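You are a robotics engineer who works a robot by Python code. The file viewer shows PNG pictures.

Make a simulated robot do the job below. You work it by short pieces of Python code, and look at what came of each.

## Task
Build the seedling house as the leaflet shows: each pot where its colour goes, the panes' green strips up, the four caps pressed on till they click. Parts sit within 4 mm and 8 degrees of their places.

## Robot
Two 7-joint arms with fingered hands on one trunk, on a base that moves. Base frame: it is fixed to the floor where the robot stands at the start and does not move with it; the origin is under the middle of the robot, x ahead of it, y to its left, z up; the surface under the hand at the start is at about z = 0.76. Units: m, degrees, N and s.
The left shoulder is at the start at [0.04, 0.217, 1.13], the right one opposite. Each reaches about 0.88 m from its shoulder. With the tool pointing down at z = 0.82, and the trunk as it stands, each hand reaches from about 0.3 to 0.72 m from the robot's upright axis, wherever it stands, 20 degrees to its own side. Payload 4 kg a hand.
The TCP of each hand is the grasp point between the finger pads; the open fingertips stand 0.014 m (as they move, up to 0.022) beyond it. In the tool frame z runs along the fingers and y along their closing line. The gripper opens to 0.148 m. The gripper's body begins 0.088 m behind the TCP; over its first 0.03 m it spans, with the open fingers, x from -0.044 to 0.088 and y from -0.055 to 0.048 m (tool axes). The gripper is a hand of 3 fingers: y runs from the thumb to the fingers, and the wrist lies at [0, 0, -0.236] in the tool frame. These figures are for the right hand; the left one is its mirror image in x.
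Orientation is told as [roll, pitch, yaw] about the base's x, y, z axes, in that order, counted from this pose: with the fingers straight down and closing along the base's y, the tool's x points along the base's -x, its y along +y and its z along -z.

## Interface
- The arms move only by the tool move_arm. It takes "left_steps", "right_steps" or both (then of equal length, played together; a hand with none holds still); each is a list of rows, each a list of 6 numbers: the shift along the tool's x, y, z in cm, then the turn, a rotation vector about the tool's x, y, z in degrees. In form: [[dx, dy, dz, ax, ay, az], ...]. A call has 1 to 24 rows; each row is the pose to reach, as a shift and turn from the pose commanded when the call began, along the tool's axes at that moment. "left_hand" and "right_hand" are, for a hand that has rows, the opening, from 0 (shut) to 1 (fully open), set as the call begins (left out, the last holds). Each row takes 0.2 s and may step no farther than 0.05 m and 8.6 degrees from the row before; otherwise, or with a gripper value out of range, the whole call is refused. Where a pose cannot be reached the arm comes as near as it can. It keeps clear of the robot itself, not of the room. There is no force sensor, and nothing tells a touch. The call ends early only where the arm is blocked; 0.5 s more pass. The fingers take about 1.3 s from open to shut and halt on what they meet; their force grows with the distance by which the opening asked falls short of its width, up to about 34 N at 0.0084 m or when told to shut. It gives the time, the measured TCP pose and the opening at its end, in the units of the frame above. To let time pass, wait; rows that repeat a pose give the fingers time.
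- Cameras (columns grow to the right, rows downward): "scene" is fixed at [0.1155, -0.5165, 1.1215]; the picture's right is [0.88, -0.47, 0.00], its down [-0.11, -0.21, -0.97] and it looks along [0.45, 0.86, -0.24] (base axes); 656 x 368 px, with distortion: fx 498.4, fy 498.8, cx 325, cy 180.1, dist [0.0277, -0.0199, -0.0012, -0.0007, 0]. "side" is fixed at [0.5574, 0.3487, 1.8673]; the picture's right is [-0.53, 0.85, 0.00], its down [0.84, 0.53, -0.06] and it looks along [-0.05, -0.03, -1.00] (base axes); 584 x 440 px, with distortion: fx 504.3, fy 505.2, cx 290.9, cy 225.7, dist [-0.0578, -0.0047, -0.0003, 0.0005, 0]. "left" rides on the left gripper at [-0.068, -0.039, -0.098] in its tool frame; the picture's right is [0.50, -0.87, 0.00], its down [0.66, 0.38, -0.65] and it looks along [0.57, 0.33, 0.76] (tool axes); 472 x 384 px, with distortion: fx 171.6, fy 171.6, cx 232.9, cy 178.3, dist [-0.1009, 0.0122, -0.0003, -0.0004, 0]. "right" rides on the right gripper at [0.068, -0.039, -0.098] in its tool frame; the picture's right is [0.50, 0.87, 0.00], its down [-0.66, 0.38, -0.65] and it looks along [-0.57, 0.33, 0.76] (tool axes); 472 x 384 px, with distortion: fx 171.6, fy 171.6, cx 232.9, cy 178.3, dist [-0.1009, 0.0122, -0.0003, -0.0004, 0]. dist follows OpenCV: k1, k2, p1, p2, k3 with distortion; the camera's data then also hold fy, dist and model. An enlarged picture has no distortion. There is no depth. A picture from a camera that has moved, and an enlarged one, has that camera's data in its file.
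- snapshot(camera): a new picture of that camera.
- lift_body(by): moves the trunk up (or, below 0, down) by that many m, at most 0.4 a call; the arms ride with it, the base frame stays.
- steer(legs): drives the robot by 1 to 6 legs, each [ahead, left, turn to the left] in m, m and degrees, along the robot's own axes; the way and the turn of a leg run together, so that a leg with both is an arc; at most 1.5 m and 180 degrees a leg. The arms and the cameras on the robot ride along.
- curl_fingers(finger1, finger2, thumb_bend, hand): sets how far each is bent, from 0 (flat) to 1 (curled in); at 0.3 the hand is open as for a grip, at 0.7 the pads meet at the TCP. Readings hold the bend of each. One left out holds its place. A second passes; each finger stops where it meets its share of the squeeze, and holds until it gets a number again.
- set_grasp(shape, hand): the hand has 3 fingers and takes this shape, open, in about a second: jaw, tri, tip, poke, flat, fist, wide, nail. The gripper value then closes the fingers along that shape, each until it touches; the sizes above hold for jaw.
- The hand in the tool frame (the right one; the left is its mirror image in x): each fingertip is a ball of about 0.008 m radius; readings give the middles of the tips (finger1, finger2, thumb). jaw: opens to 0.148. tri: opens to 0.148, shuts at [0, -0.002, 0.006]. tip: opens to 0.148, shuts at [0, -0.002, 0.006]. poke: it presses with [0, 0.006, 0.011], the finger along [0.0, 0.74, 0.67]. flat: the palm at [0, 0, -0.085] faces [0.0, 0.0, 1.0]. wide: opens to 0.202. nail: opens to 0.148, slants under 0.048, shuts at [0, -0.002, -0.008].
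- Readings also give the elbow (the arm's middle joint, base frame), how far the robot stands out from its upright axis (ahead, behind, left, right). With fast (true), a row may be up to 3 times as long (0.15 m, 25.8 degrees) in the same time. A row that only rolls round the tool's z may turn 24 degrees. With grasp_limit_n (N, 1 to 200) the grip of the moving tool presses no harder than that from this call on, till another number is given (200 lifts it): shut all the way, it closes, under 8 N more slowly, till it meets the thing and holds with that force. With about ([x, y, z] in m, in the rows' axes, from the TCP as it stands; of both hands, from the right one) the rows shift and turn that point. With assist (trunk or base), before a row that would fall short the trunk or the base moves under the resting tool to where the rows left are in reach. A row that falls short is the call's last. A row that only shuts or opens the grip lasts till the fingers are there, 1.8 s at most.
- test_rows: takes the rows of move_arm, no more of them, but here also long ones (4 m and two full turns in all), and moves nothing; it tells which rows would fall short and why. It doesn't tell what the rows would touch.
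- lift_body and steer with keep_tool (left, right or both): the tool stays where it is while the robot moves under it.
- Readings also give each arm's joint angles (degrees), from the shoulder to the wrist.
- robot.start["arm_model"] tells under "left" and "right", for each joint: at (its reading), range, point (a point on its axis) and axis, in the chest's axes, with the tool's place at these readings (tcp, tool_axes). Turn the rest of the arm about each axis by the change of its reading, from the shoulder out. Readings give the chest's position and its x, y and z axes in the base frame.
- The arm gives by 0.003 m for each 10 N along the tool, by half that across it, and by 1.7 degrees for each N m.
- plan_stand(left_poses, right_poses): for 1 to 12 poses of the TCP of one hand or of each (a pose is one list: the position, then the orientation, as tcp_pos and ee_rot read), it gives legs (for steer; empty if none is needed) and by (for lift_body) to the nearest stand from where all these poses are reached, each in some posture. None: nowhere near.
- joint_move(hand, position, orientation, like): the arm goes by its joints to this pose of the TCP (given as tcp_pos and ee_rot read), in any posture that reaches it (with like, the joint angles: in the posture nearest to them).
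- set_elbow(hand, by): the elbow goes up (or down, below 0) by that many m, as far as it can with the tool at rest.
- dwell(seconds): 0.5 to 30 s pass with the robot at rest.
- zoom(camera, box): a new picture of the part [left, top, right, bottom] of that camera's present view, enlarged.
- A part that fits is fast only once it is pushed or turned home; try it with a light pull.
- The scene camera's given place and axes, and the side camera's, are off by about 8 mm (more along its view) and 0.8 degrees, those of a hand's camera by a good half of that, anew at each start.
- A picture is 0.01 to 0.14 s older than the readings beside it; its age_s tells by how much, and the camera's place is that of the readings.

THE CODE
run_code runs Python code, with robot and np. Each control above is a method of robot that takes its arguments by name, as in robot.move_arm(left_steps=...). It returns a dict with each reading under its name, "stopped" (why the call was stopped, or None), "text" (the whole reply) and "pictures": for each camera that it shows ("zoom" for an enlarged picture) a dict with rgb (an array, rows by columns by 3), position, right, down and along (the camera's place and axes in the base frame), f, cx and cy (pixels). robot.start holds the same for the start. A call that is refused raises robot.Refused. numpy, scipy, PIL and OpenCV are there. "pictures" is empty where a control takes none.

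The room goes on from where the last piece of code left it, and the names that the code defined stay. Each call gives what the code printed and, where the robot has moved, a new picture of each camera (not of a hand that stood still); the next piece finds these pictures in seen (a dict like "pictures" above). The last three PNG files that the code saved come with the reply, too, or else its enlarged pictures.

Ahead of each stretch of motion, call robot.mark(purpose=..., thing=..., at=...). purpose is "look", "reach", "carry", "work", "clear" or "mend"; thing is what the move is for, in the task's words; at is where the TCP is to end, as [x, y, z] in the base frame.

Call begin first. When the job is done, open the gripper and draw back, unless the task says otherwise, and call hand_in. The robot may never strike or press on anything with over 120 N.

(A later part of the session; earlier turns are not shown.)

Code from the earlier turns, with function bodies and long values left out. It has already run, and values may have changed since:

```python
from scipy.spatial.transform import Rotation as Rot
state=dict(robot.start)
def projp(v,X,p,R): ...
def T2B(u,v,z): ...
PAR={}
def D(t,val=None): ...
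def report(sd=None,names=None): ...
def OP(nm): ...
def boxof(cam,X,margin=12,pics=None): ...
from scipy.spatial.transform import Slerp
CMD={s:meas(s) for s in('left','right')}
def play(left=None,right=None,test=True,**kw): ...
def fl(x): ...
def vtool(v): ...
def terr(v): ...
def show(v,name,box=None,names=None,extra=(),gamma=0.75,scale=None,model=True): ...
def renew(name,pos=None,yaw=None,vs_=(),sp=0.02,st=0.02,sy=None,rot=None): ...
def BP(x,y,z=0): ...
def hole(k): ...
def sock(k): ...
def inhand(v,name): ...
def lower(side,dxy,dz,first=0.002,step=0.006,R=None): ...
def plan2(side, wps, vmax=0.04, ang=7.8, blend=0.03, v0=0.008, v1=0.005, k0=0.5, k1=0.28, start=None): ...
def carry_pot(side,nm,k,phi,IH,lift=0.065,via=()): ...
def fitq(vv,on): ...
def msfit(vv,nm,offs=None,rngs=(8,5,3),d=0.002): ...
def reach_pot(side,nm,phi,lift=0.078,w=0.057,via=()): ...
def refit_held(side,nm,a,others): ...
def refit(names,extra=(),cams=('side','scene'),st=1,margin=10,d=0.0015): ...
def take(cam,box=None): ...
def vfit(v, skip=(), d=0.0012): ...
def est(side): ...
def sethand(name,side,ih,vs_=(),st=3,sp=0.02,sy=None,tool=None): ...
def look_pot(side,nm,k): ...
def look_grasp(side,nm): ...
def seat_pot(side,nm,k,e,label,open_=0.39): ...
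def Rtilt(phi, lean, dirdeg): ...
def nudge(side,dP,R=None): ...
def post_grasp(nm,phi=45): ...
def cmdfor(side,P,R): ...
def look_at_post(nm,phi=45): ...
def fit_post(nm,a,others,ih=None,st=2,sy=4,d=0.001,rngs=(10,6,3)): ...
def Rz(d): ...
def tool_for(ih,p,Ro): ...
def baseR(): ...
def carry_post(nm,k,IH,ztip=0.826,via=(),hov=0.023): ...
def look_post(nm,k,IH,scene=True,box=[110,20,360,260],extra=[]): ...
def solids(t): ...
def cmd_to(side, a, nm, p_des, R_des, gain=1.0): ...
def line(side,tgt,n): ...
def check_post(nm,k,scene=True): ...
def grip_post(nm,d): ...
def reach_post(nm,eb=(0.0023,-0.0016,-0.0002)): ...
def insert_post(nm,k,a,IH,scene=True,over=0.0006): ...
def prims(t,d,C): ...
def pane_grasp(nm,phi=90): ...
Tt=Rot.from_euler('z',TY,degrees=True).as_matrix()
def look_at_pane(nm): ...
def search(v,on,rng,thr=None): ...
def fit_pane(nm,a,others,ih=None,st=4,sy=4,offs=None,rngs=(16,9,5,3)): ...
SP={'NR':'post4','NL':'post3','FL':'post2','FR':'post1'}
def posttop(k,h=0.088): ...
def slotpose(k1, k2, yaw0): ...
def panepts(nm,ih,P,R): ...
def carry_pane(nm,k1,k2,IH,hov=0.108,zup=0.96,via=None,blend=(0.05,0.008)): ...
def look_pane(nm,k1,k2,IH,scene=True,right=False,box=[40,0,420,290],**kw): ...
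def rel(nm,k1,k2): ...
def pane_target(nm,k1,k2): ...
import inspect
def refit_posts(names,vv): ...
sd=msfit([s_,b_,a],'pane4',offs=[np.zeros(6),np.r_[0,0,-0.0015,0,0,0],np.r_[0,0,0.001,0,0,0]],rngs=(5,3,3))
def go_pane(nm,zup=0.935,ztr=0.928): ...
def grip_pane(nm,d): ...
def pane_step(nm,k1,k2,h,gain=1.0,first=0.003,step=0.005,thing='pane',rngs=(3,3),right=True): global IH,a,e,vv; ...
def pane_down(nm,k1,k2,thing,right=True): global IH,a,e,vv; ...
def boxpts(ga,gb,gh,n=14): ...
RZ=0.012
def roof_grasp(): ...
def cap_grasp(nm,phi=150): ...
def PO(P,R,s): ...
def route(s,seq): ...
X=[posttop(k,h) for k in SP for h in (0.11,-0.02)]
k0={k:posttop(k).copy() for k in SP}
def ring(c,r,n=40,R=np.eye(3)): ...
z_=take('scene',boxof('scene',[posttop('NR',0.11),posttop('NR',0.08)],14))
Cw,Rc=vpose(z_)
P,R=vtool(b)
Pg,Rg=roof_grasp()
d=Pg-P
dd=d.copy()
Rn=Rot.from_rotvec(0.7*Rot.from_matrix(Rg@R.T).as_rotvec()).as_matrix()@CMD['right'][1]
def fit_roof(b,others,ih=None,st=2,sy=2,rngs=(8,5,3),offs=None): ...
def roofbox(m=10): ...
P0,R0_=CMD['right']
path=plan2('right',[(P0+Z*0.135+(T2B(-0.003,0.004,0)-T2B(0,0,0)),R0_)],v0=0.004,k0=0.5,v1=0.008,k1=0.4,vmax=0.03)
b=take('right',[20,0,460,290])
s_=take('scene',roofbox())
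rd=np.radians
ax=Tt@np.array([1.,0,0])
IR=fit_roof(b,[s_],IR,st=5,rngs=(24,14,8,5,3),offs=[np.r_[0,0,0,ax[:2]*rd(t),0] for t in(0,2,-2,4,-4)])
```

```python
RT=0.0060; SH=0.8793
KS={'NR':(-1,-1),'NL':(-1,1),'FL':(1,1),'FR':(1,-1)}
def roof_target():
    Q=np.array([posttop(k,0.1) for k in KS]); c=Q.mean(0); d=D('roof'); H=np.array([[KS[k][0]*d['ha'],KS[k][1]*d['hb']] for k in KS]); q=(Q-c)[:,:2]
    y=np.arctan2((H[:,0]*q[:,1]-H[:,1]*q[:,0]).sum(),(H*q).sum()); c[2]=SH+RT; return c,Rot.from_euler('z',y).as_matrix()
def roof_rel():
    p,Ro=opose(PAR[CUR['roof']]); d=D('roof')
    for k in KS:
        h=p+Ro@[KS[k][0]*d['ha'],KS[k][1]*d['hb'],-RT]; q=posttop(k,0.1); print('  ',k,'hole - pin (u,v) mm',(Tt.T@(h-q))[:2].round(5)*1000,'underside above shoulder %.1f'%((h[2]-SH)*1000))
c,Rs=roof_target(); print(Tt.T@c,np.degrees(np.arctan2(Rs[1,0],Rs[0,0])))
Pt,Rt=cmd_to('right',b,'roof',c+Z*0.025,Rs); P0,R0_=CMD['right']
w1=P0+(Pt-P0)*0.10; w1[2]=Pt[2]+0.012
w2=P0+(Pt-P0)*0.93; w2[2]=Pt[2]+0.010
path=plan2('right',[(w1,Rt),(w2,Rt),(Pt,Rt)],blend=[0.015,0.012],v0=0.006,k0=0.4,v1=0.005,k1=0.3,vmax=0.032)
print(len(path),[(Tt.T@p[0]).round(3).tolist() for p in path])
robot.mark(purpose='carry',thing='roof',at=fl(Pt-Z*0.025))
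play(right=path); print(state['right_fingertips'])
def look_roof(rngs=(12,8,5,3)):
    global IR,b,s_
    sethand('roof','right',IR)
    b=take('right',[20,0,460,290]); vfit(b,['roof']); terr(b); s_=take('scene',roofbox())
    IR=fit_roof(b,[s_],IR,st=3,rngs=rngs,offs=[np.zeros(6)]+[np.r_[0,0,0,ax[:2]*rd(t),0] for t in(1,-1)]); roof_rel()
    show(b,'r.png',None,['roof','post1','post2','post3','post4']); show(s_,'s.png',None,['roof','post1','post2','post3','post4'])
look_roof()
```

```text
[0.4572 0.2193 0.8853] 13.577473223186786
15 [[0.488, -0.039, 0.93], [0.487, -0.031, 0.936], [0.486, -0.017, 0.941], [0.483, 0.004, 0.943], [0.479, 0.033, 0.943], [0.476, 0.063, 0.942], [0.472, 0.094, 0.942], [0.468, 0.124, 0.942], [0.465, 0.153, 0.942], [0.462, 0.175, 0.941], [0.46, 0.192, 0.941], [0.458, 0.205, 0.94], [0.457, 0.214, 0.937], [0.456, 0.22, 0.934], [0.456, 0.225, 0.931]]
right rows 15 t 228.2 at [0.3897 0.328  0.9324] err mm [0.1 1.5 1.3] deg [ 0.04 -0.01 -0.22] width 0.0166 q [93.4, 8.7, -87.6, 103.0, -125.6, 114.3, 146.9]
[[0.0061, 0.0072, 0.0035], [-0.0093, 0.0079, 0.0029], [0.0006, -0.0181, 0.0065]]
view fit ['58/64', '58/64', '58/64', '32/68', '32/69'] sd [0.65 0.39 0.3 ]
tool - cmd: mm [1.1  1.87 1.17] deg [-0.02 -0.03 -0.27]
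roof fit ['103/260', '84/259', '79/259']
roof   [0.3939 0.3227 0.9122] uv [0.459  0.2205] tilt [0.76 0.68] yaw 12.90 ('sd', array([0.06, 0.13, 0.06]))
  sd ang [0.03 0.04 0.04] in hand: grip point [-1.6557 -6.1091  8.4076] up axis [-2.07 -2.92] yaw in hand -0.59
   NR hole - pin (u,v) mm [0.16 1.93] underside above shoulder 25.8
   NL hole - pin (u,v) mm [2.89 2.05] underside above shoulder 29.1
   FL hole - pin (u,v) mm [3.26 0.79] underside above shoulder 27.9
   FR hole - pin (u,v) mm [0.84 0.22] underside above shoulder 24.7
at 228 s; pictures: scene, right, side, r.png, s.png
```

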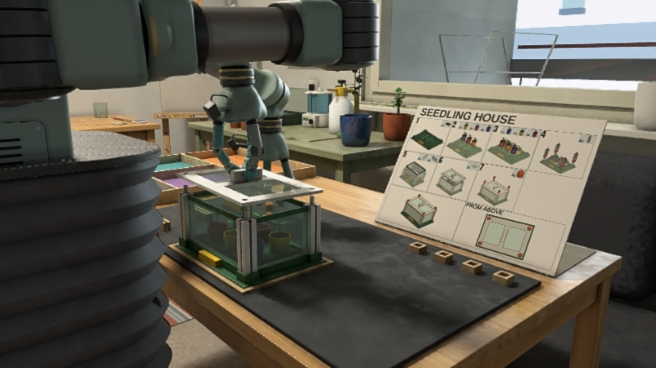

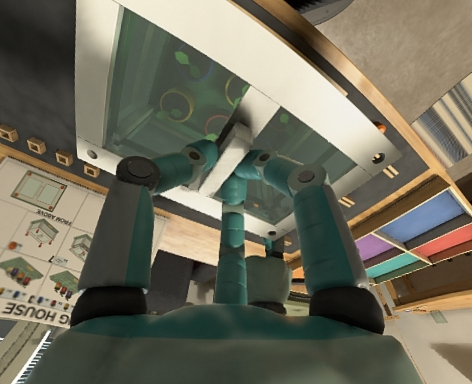

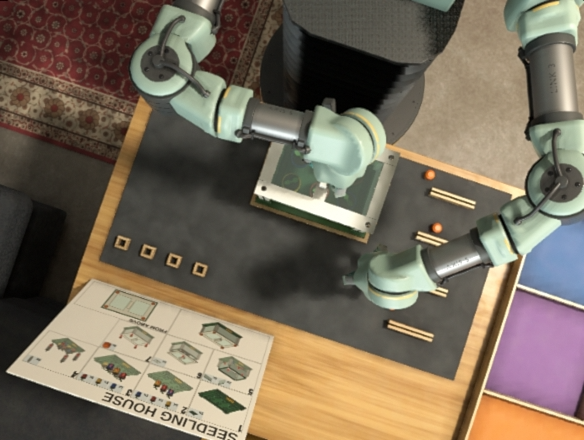

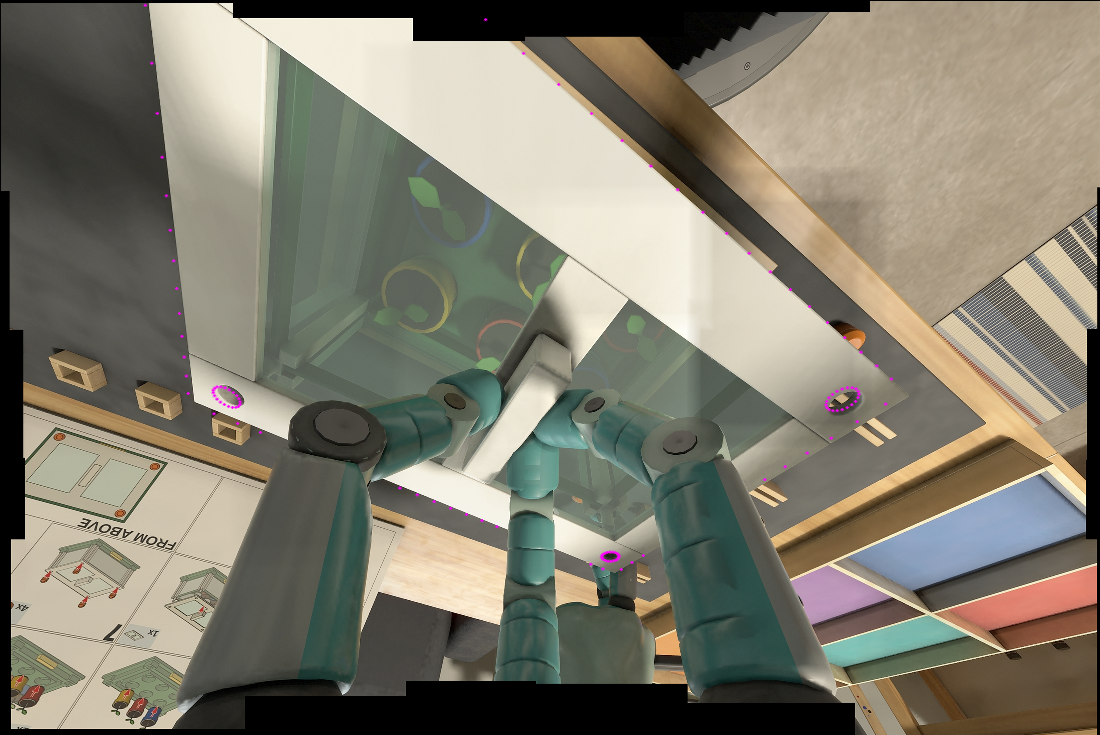

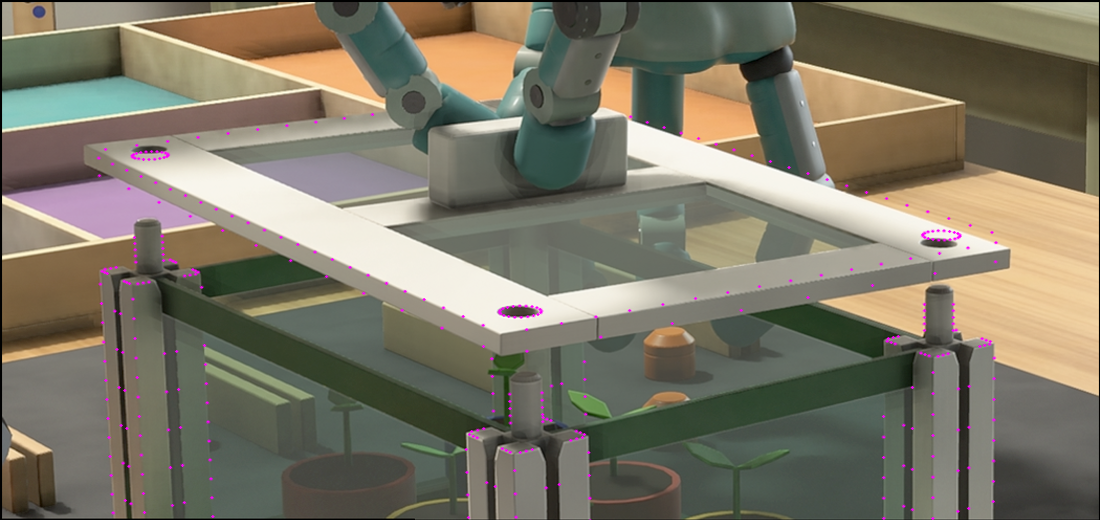

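```python
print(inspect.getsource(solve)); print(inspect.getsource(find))
a2=take('left',[0,120,236,384]); 
show(a2,'a.png',None,['roof','post2','post1','post3'])
ay=Tt@np.array([0,1.,0])
renew('roof',vs_=[s_,b,a2],st=4,sy=3,sp=0.004,rot=PAR[CUR['roof']][3:5])
sd=msfit([s_],'roof',offs=[np.r_[0,0,0,(ax[:2]*rd(t)+ay[:2]*rd(t2)),0] for t in(0,0.6,-0.6) for t2 in(0,0.8,1.6)],rngs=(12,8,5,3)); report(sd,['roof']); roof_rel()
show(s_,'s.png',None,['roof'])
```

```text
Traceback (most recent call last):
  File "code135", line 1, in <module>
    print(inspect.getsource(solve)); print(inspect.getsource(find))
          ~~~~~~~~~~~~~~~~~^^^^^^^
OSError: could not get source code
at 228 s; pictures: none, as the robot has not moved
```

```python
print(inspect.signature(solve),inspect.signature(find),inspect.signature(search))
a2=take('left',[0,120,236,384]); 
ay=Tt@np.array([0,1.,0])
renew('roof',vs_=[s_,b,a2],st=4,sy=3,sp=0.004,rot=PAR[CUR['roof']][3:5])
sd=msfit([s_],'roof',offs=[np.r_[0,0,0,(ax[:2]*rd(t)+ay[:2]*rd(t2)),0] for t in(0,0.6,-0.6) for t2 in(0,0.8,1.6)],rngs=(12,8,5,3)); report(sd,['roof']); roof_rel()
show(s_,'s.png',None,['roof']); show(a2,'a.png',None,['roof','post2','post1','post3']); show(b,'r.png',None,['roof'])
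```

```text
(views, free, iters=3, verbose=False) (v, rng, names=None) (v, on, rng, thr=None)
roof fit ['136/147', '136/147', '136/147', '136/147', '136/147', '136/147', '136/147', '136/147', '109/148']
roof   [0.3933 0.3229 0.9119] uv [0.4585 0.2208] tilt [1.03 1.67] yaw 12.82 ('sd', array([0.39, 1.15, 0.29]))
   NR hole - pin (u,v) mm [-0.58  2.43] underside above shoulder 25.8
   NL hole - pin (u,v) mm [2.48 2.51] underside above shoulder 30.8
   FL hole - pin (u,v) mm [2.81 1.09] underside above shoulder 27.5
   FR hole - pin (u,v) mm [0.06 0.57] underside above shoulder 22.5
at 228 s; pictures: s.png, a.png, r.png
```

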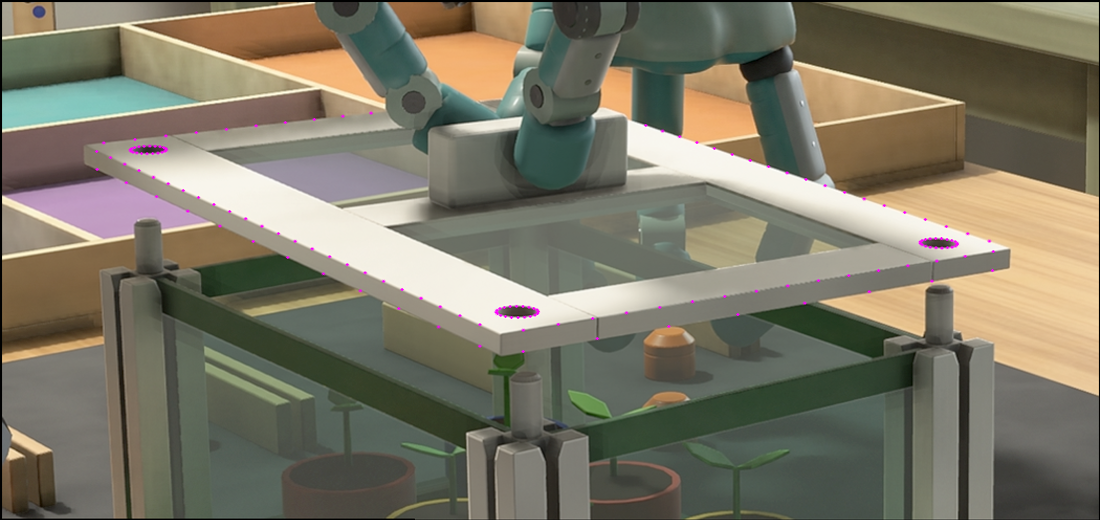

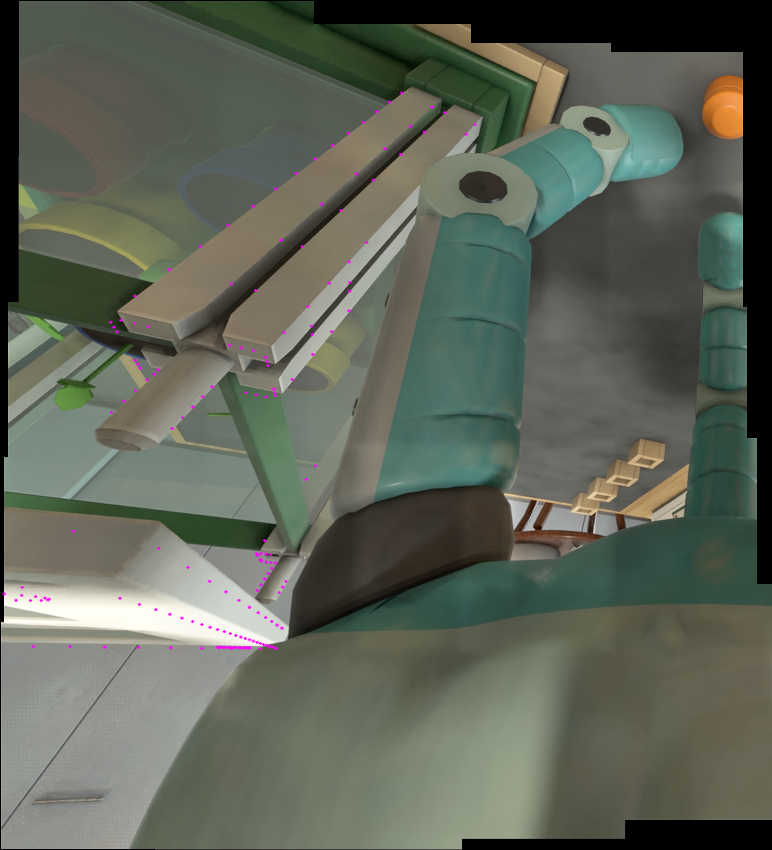

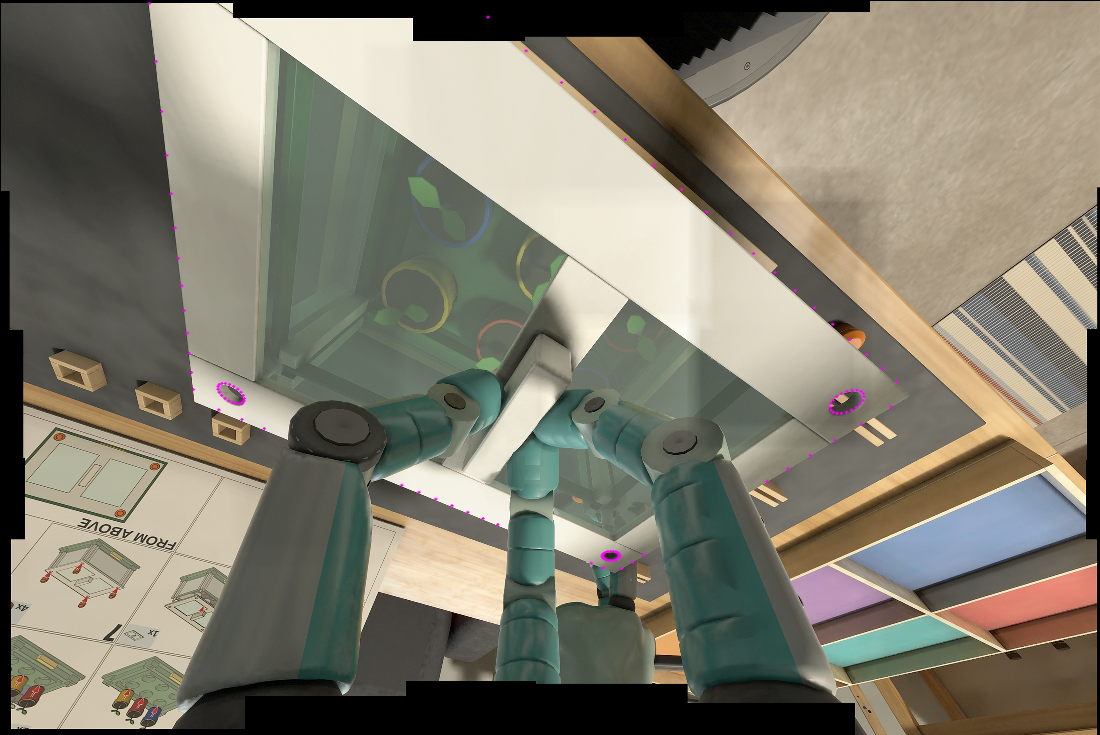

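```python
def roofX(z=(0,)):
    p,Ro=opose(PAR[CUR['roof']]); return [p+Ro@[x,y,zz] for x in(-0.085,0.085) for y in(-0.125,0.125) for zz in z]
t_=take('side',boxof('side',roofX((0,-0.11)),6))
a2=take('left',[0,60,330,384]); vfit(a2,['roof'],d=0.001); terr(a2)
def joint_roof(vs,rngs=(6,4,3)):
    on=CUR['roof']; kb='n_'+b.name
    for rg in rngs:
        for v in vs: v.obs[on]=search(v,on,rg)
        find(b,rg,[n for n in b.objs]); sd=solve(vs+[b],[on,kb],iters=3)
    report(sd,['roof']); print([ (v.cam,'%.0f/%d'%fitq([v],on)) for v in vs+[b]]); terr(b); roof_rel()
    ih=inhand(b,'roof'); Ri=ih[1]; print('  in hand: grip point',(ih[0]+Ri[:,2]*RZ)*1000,'up axis',np.degrees(Ri[:2,2]).round(2),'yaw in hand %.2f'%np.degrees(np.arcsin(Ri[0,1]))); return ih
IR=joint_roof([s_,t_],rngs=(9,6,4,3))
show(t_,'t.png',None,['roof','base']); show(a2,'a.png',None,['roof','post2','post1','post3']); show(b,'r.png',None,['roof'])
```

```text
view fit ['353/593', '352/592', '227/576', '221/573', '194/571'] sd [0.07 0.06 0.05]
tool - cmd: mm [ 0.28  0.4  -0.07] deg [-0.19  0.24  0.02]
roof   [0.3936 0.324  0.9117] uv [0.4591 0.2218] tilt [1.04 1.67] yaw 12.93 ('sd', array([0.05, 0.07, 0.04]))
[('scene', '134/147'), ('side', '82/105'), ('right', '101/113')]
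tool - cmd: mm [0.71 2.81 0.64] deg [-0.01 -0.08 -0.24]
   NR hole - pin (u,v) mm [0.18 3.29] underside above shoulder 25.5
   NL hole - pin (u,v) mm [2.87 3.38] underside above shoulder 30.6
   FL hole - pin (u,v) mm [3.2 2.2] underside above shoulder 27.3
   FR hole - pin (u,v) mm [0.83 1.68] underside above shoulder 22.2
  in hand: grip point [-2.0568 -5.8862  8.4105] up axis [-3.01 -3.43] yaw in hand -0.62
at 228 s; pictures: t.png, a.png, r.png
```

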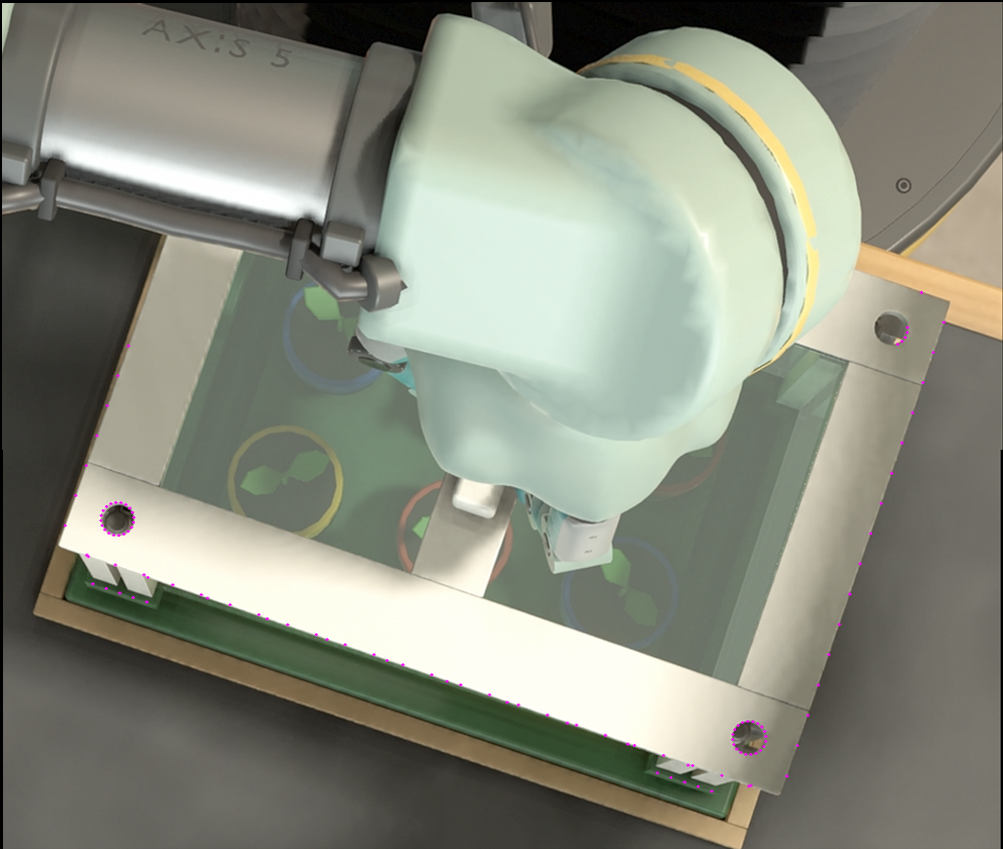

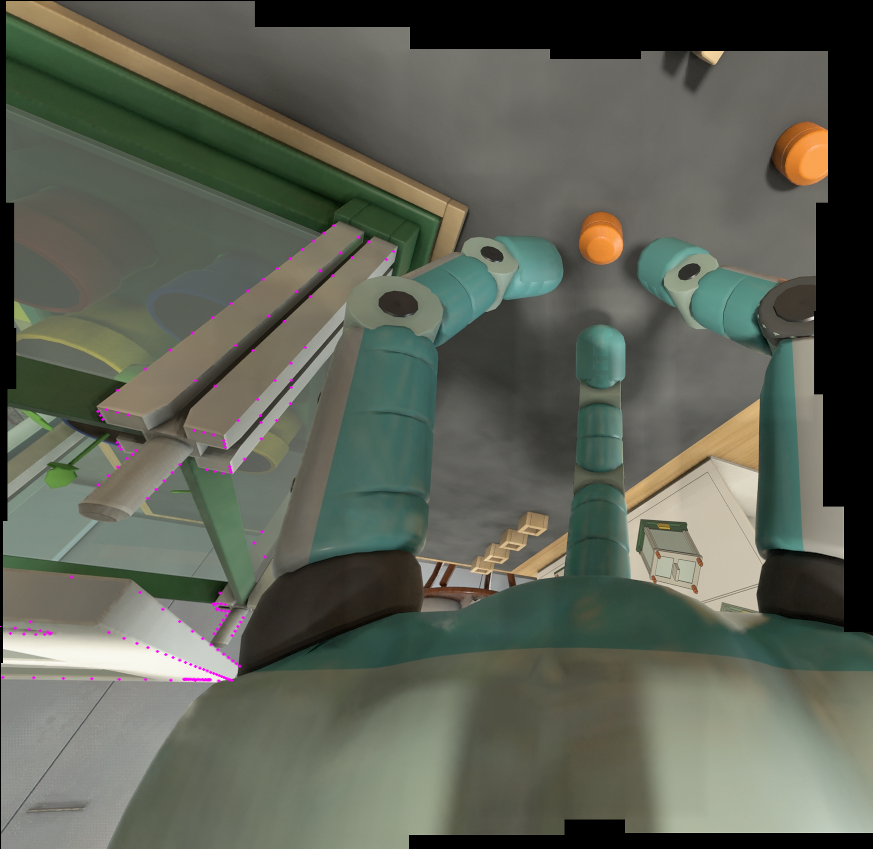

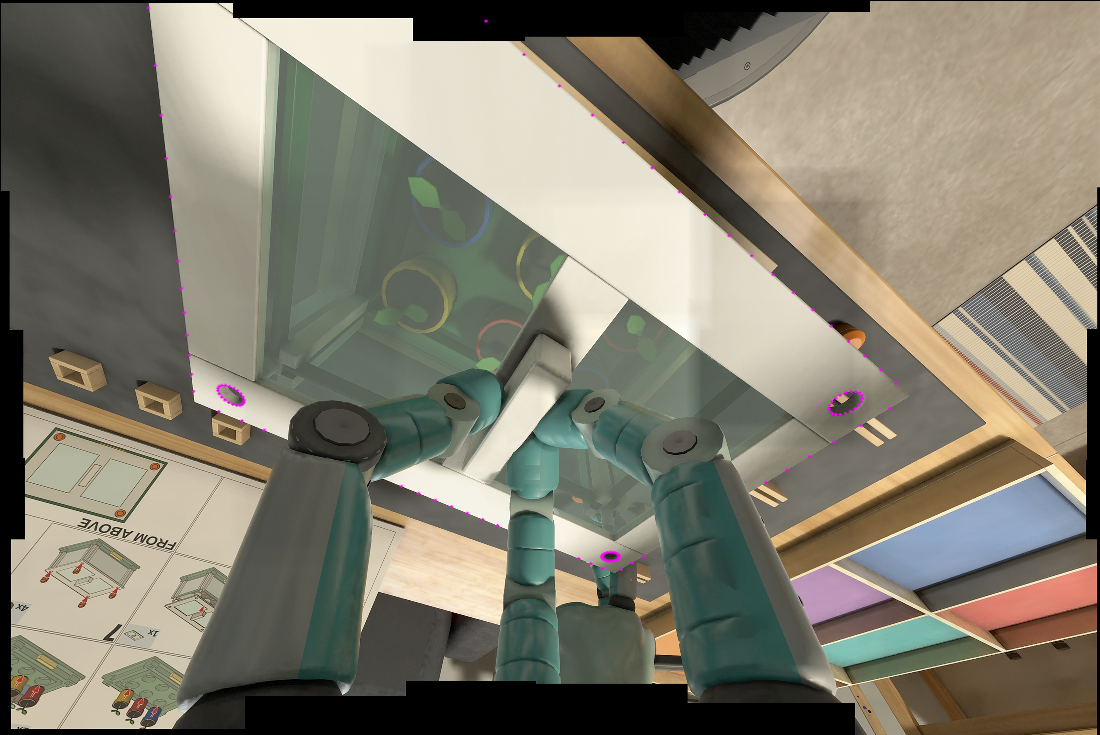

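```python
t2=take('side',boxof('side',roofX((0,-0.14))+[OP('cap3'),OP('cap1'),OP('cap2')],12))
show(t2,'t.png',None,['frame','cap1','cap2','cap3','roof'])
for nm in ['frame','cap1','cap2','roof']:
    on=CUR[nm]; x0=PAR[on].copy(); o=search(t2,on,4)
    if o is None: print(nm,'none'); continue
    best=[]
    r0,_=blockres(t2,on,o,PAR['c_side'],np.zeros(6),PAR[on],PAR['dim_'+OT[on]])
    f=lambda d: blockres(t2,on,o,PAR['c_side'],np.zeros(6),PAR[on]+np.r_[Tt[:2,:2]@d,0,0,0,0],PAR['dim_'+OT[on]])[0]
    from scipy.optimize import least_squares as lsq
    s=lsq(f,np.zeros(2),loss='cauchy',f_scale=1.0,x_scale=0.001); print(nm,len(r0),'shift (u,v) mm',s.x*1000)
def pinzoom(k,f,m=7):
    z=take('side',boxof('side',[posttop(k,0.104)],m)); Cw,Rc=vpose(z)
    show(z,f,None,['roof'],extra=[(projp(z,ring(posttop(k,0.104),0.0028,16),Cw,Rc),(255,0,0)),(projp(z,ring(posttop(k,0.102),0.004,16),Cw,Rc),(0,255,0))],gamma=0.6)
pinzoom('FR','z1.png'); pinzoom('FL','z2.png')
```

```text
frame 29 shift (u,v) mm [ 0.2867 -0.055 ]
cap1 63 shift (u,v) mm [-0.0634  0.1595]
cap2 none
roof 104 shift (u,v) mm [0.0996 0.0352]
at 228 s; pictures: t.png, z1.png, z2.png
```

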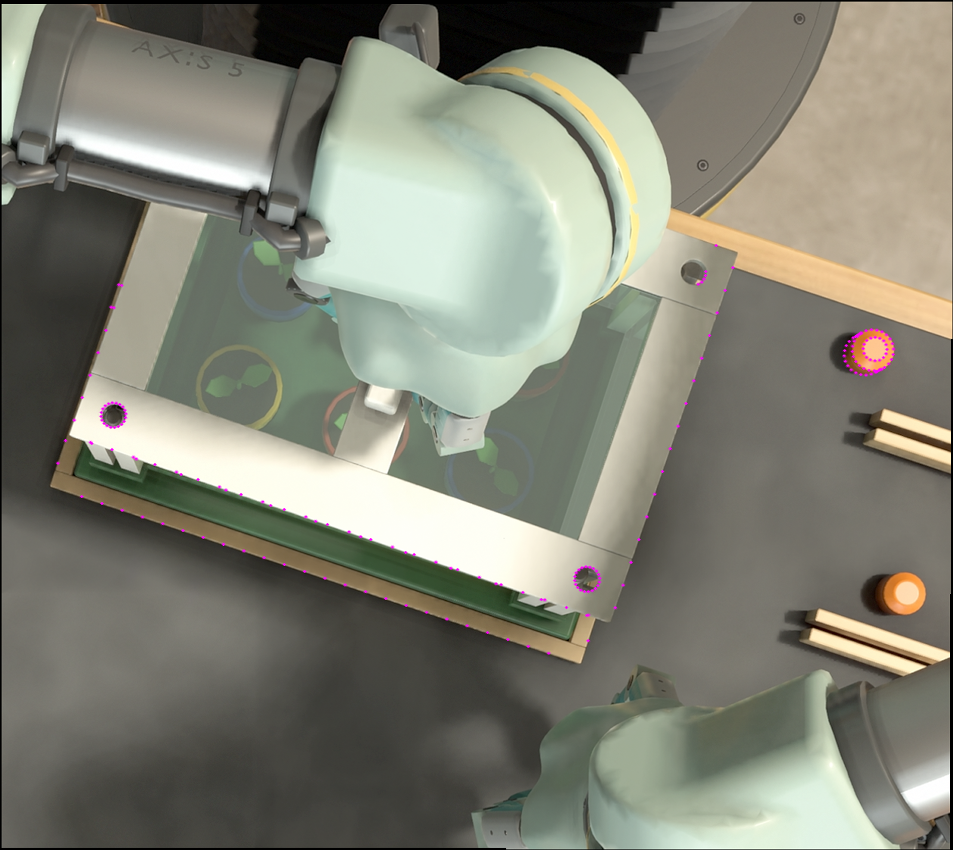

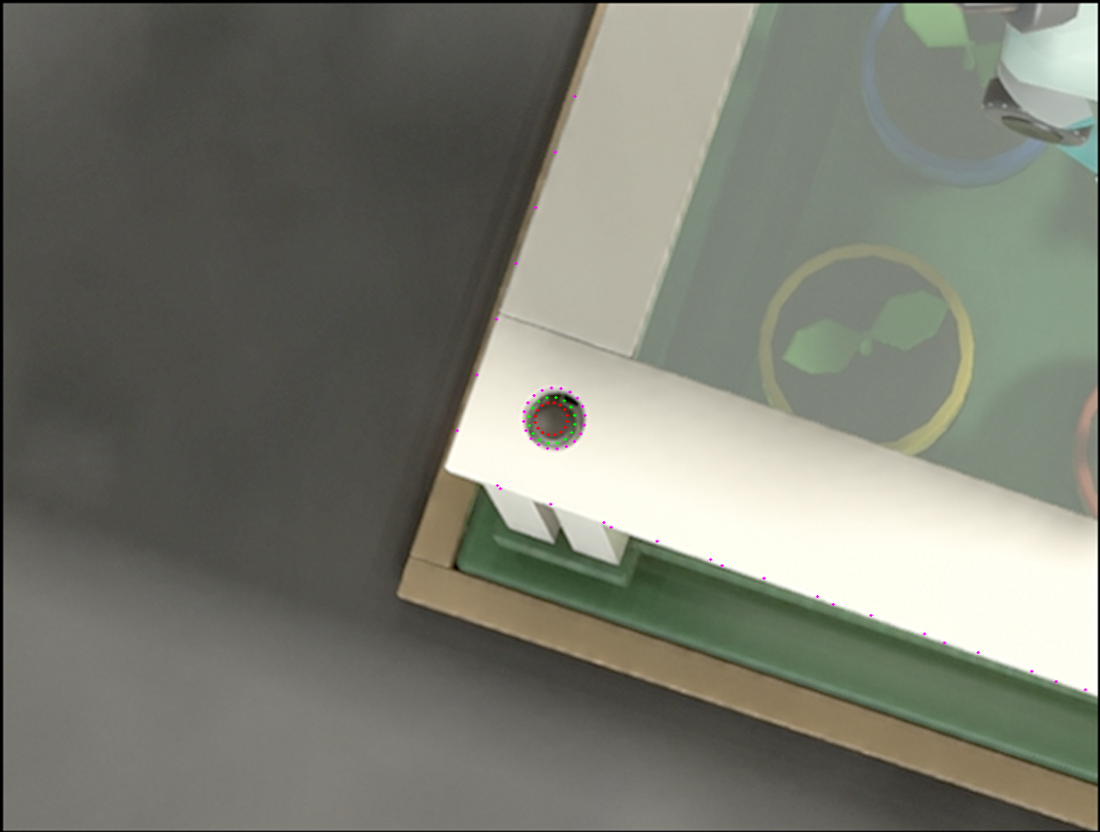

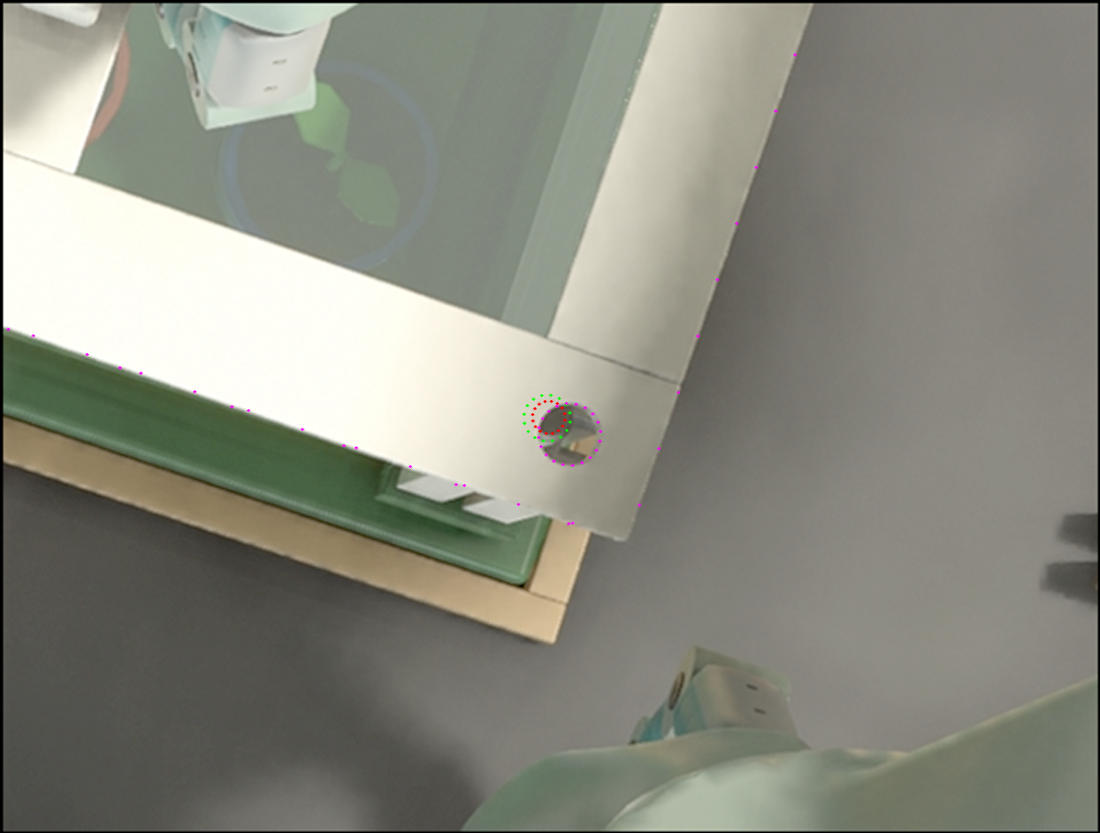

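```python
def roof_target():
    c=BP(0,0).copy(); Q=np.array([posttop(k,0.1) for k in KS]); c[:2]=(c[:2]*2+Q.mean(0)[:2])/3; c[2]=SH+RT; return c,baseR()
c,Rs=roof_target()
Rant=Rot.from_rotvec(np.r_[-0.25*1.04,-0.25*1.67,0.1],degrees=True).as_matrix()@Rs
Pt,Rt=cmd_to('right',b,'roof',c+Z*0.0198,Rant); P0,R0_=CMD['right']; print(Tt.T@(Pt-P0)*1000,Rot.from_matrix(Rt@R0_.T).as_rotvec(degrees=True))
Pt[:2]=P0[:2]+(Pt-P0)[:2]*0.85
path=[(P0+(Pt-P0)*np.array([0.6,0.6,0.2]),Slerp([0,1],Rot.from_matrix([R0_,Rt]))(0.6).as_matrix()),(P0+(Pt-P0)*np.array([1,1,0.6]),Rt),(Pt,Rt)]
robot.mark(purpose='carry',thing='roof',at=fl(Pt-Z*0.02))
play(right=path); print(state['right_fingertips'])
def look_roof(guess=None):
    global IR,b,s_,t_
    sethand('roof','right',IR)
    b=take('right',[20,0,460,290]); s_=take('scene',roofbox()); t_=take('side',boxof('side',roofX((0,-0.11)),6))
    sethand('roof','right',IR,vs_=[b,s_,t_],st=4,sy=3,sp=0.004)
    sd=msfit([s_,t_],'roof',offs=[np.r_[0,0,0,(ax[:2]*rd(t)+ay[:2]*rd(t2)),0] for t in(0,0.7,-0.7) for t2 in(0,0.8,-0.8)],rngs=(12,8,5,3))
    IR=joint_roof([s_,t_],rngs=(12,8,5,3))
    show(b,'r.png',None,['roof']); show(s_,'s.png',None,['roof','post1','post2','post3','post4']); show(t_,'t.png',None,['roof'],extra=[(projp(t_,ring(posttop(k,0.104),0.0028,12),*vpose(t_)),(255,0,0)) for k in KS])
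look_roof()
```

```text
[-2.6014 -1.6805 -6.8275] [-1.2938 -2.0889  0.8507]
right rows 3 t 229.3 at [0.3881 0.3252 0.9258] err mm [0.4 0.6 1.4] deg [ 0.21  0.24 -0.17] width 0.0166 q [93.6, 8.2, -89.2, 104.5, -127.2, 114.4, 147.9]
[[0.0088, 0.0077, 0.0028], [-0.0092, 0.0087, 0.0039], [0.0003, -0.0185, 0.0069]]
roof fit ['211/244', '211/244', '211/244', '211/244', '211/244', '211/244', '211/244', '163/245', '149/245']
roof   [0.3918 0.32   0.9038] uv [0.4563 0.2183] tilt [-0.83  1.25] yaw 15.03 ('sd', array([0.05, 0.07, 0.05]))
[('scene', '128/146'), ('side', '76/98'), ('right', '89/112')]
tool - cmd: mm [1.   0.73 0.78] deg [ 0.18  0.15 -0.17]
   NR hole - pin (u,v) mm [ 1.38 -2.92] underside above shoulder 21.1
   NL hole - pin (u,v) mm [-3.76 -2.82] underside above shoulder 19.4
   FL hole - pin (u,v) mm [-3.45  0.97] underside above shoulder 16.0
   FR hole - pin (u,v) mm [2.   0.42] underside above shoulder 17.7
  in hand: grip point [-1.3747 -5.2332  9.6994] up axis [-4.58 -3.04] yaw in hand 0.59
at 229 s; pictures: scene, right, side, r.png, s.png, t.png
```

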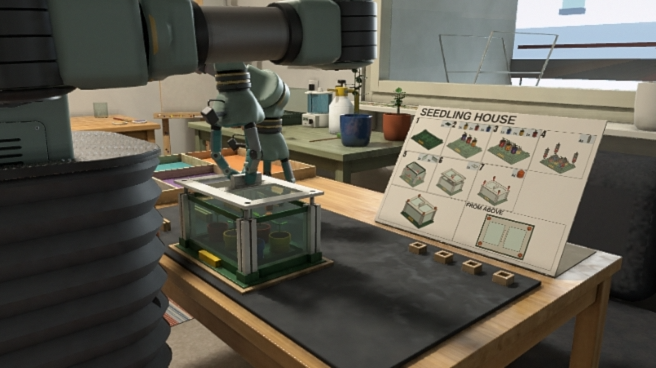

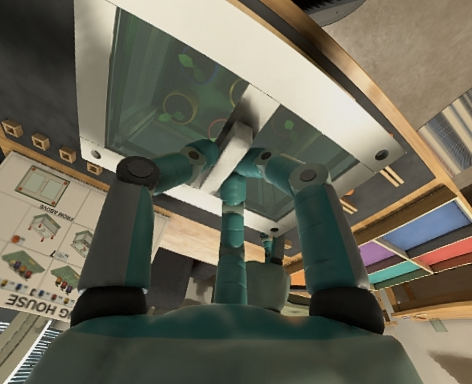

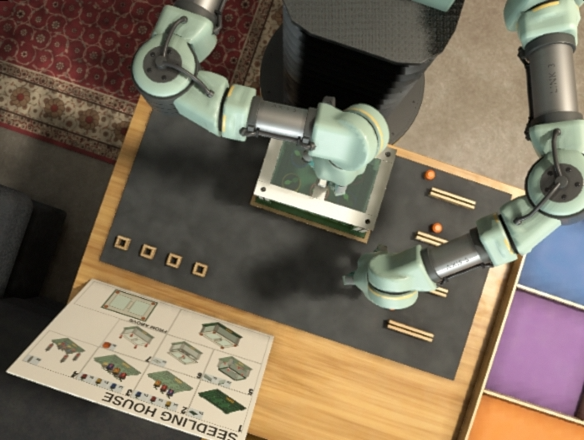

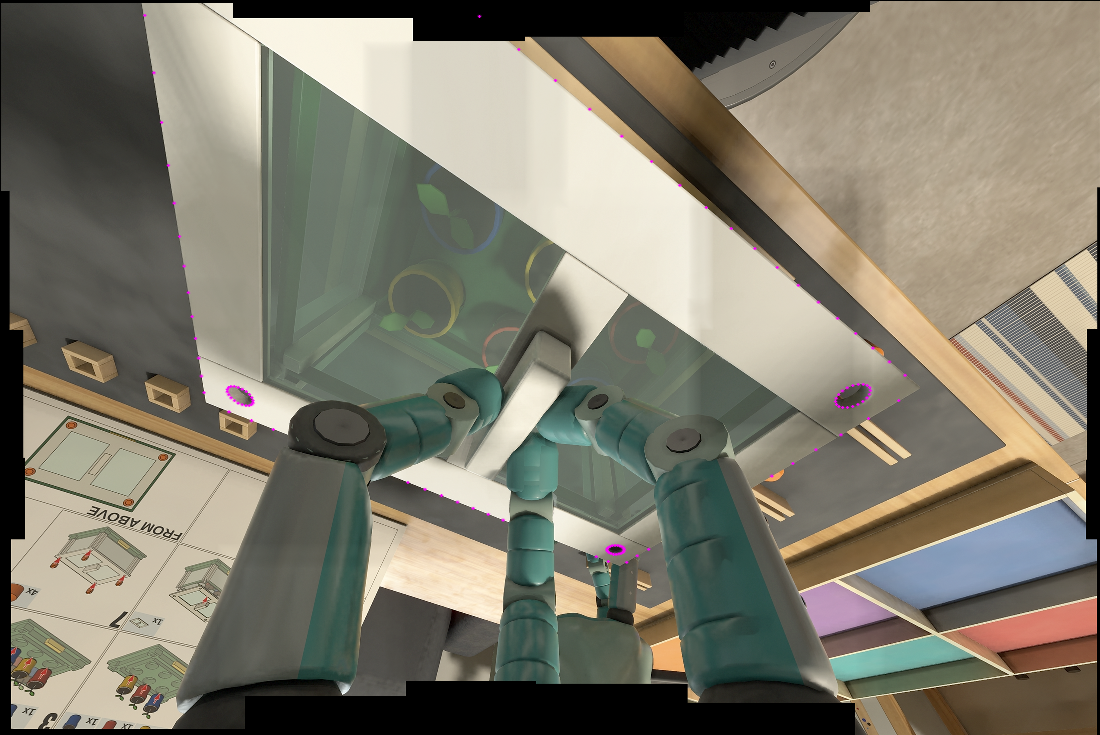

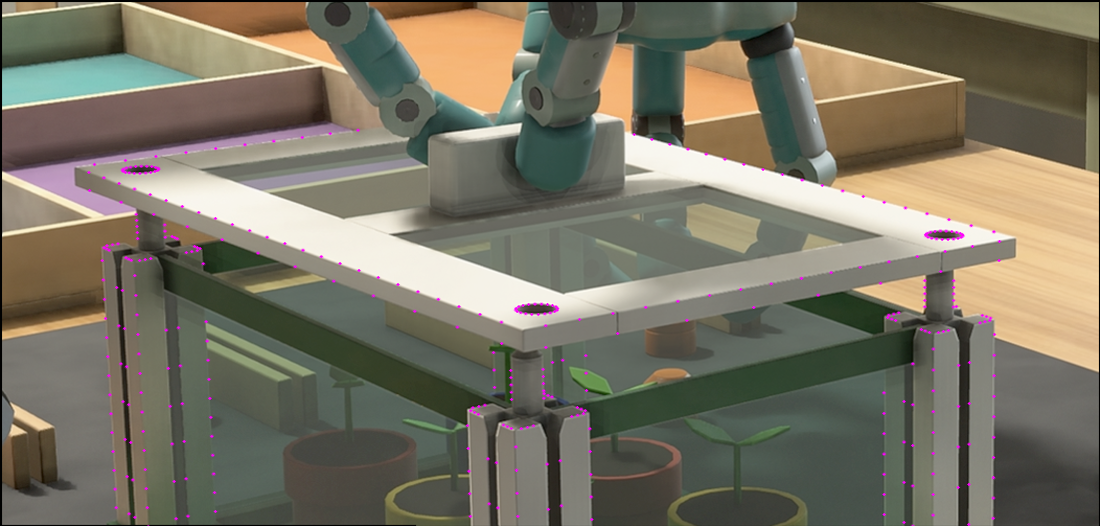

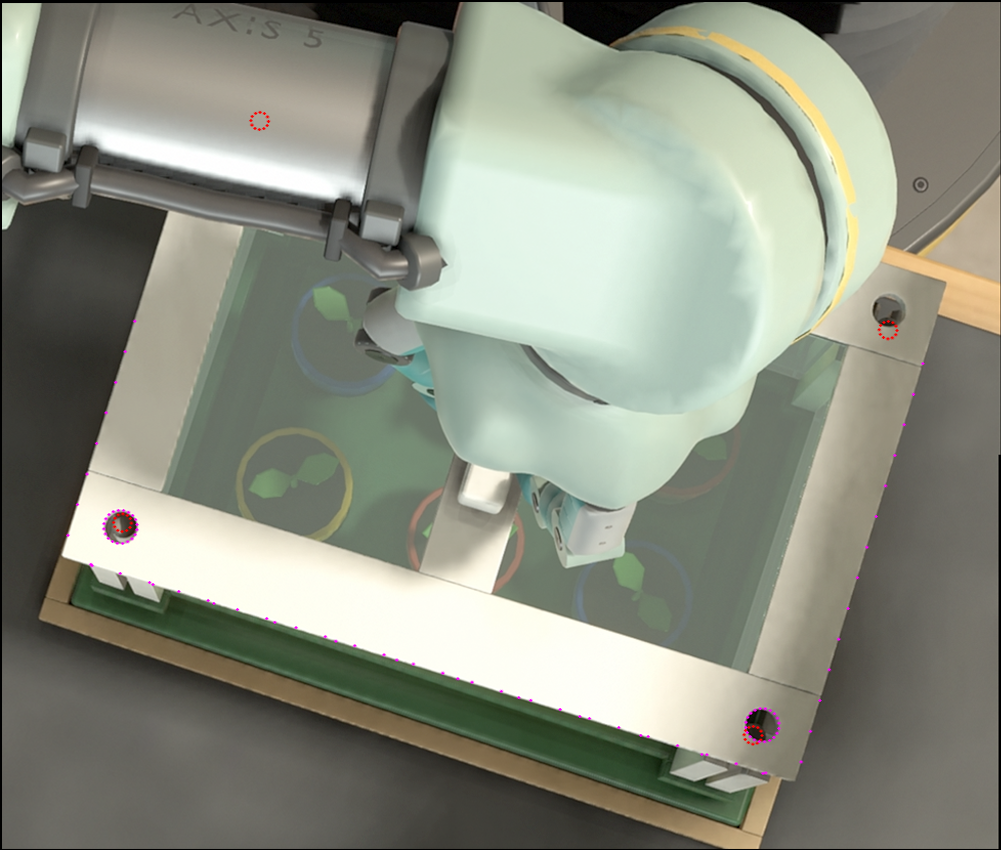

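```python
c,Rs=roof_target()
p,Ro=opose(PAR[CUR['roof']]); rv=Rot.from_matrix(Rs@Ro.T).as_rotvec(degrees=True); print(rv)
Rdes=Rot.from_rotvec(rv*[0.8,0.8,0.92],degrees=True).as_matrix()@Ro
Pt,Rt=cmd_to('right',b,'roof',c+Z*0.019,Rdes); P0,R0_=CMD['right']; print(Tt.T@(Pt-P0)*1000,Rot.from_matrix(Rt@R0_.T).as_rotvec(degrees=True))
path=line('right',(Pt,Rt),2)+[(Pt-Z*k*0.002,Rt) for k in (1,2,3)]
robot.mark(purpose='carry',thing='roof',at=fl(Pt-Z*0.019))
play(right=path); print(state['right_fingertips'])
look_roof()
```

```text
[ 0.8142 -1.258  -1.3591]
[0.5217 1.1598 0.459 ] [ 0.6514 -1.0064 -1.2504]
right rows 5 t 230.9 at [0.3883 0.3263 0.9215] err mm [0.3 0.5 2.7] deg [ 0.19  0.16 -0.06] width 0.0168 q [93.1, 8.1, -89.3, 105.2, -128.6, 114.0, 150.0]
[[0.0114, 0.0075, 0.004], [-0.0147, 0.0078, 0.0065], [0.0004, -0.0172, 0.006]]
roof fit ['110/238', '109/238', '109/247', '106/238', '106/238', '105/232', '104/228', '95/227', '94/235']
roof   [0.394  0.3214 0.8967] uv [0.4588 0.2192] tilt [-1.33  0.94] yaw 13.71 ('sd', array([0.07, 0.08, 0.08]))
[('scene', '42/147'), ('side', '61/91'), ('right', '28/106')]
tool - cmd: mm [0.73 1.19 2.19] deg [ 0.22  0.17 -0.1 ]
   NR hole - pin (u,v) mm [ 1.43 -0.53] underside above shoulder 14.8
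   NL hole - pin (u,v) mm [ 1.12 -0.4 ] underside above shoulder 10.9
   FL hole - pin (u,v) mm [1.48 0.23] underside above shoulder 8.0
   FR hole - pin (u,v) mm [ 2.1  -0.35] underside above shoulder 11.9
  in hand: grip point [-3.1545 -5.7389 12.8728] up axis [-5.49 -2.03] yaw in hand 0.55
at 231 s; pictures: scene, right, side, r.png, s.png, t.png
```

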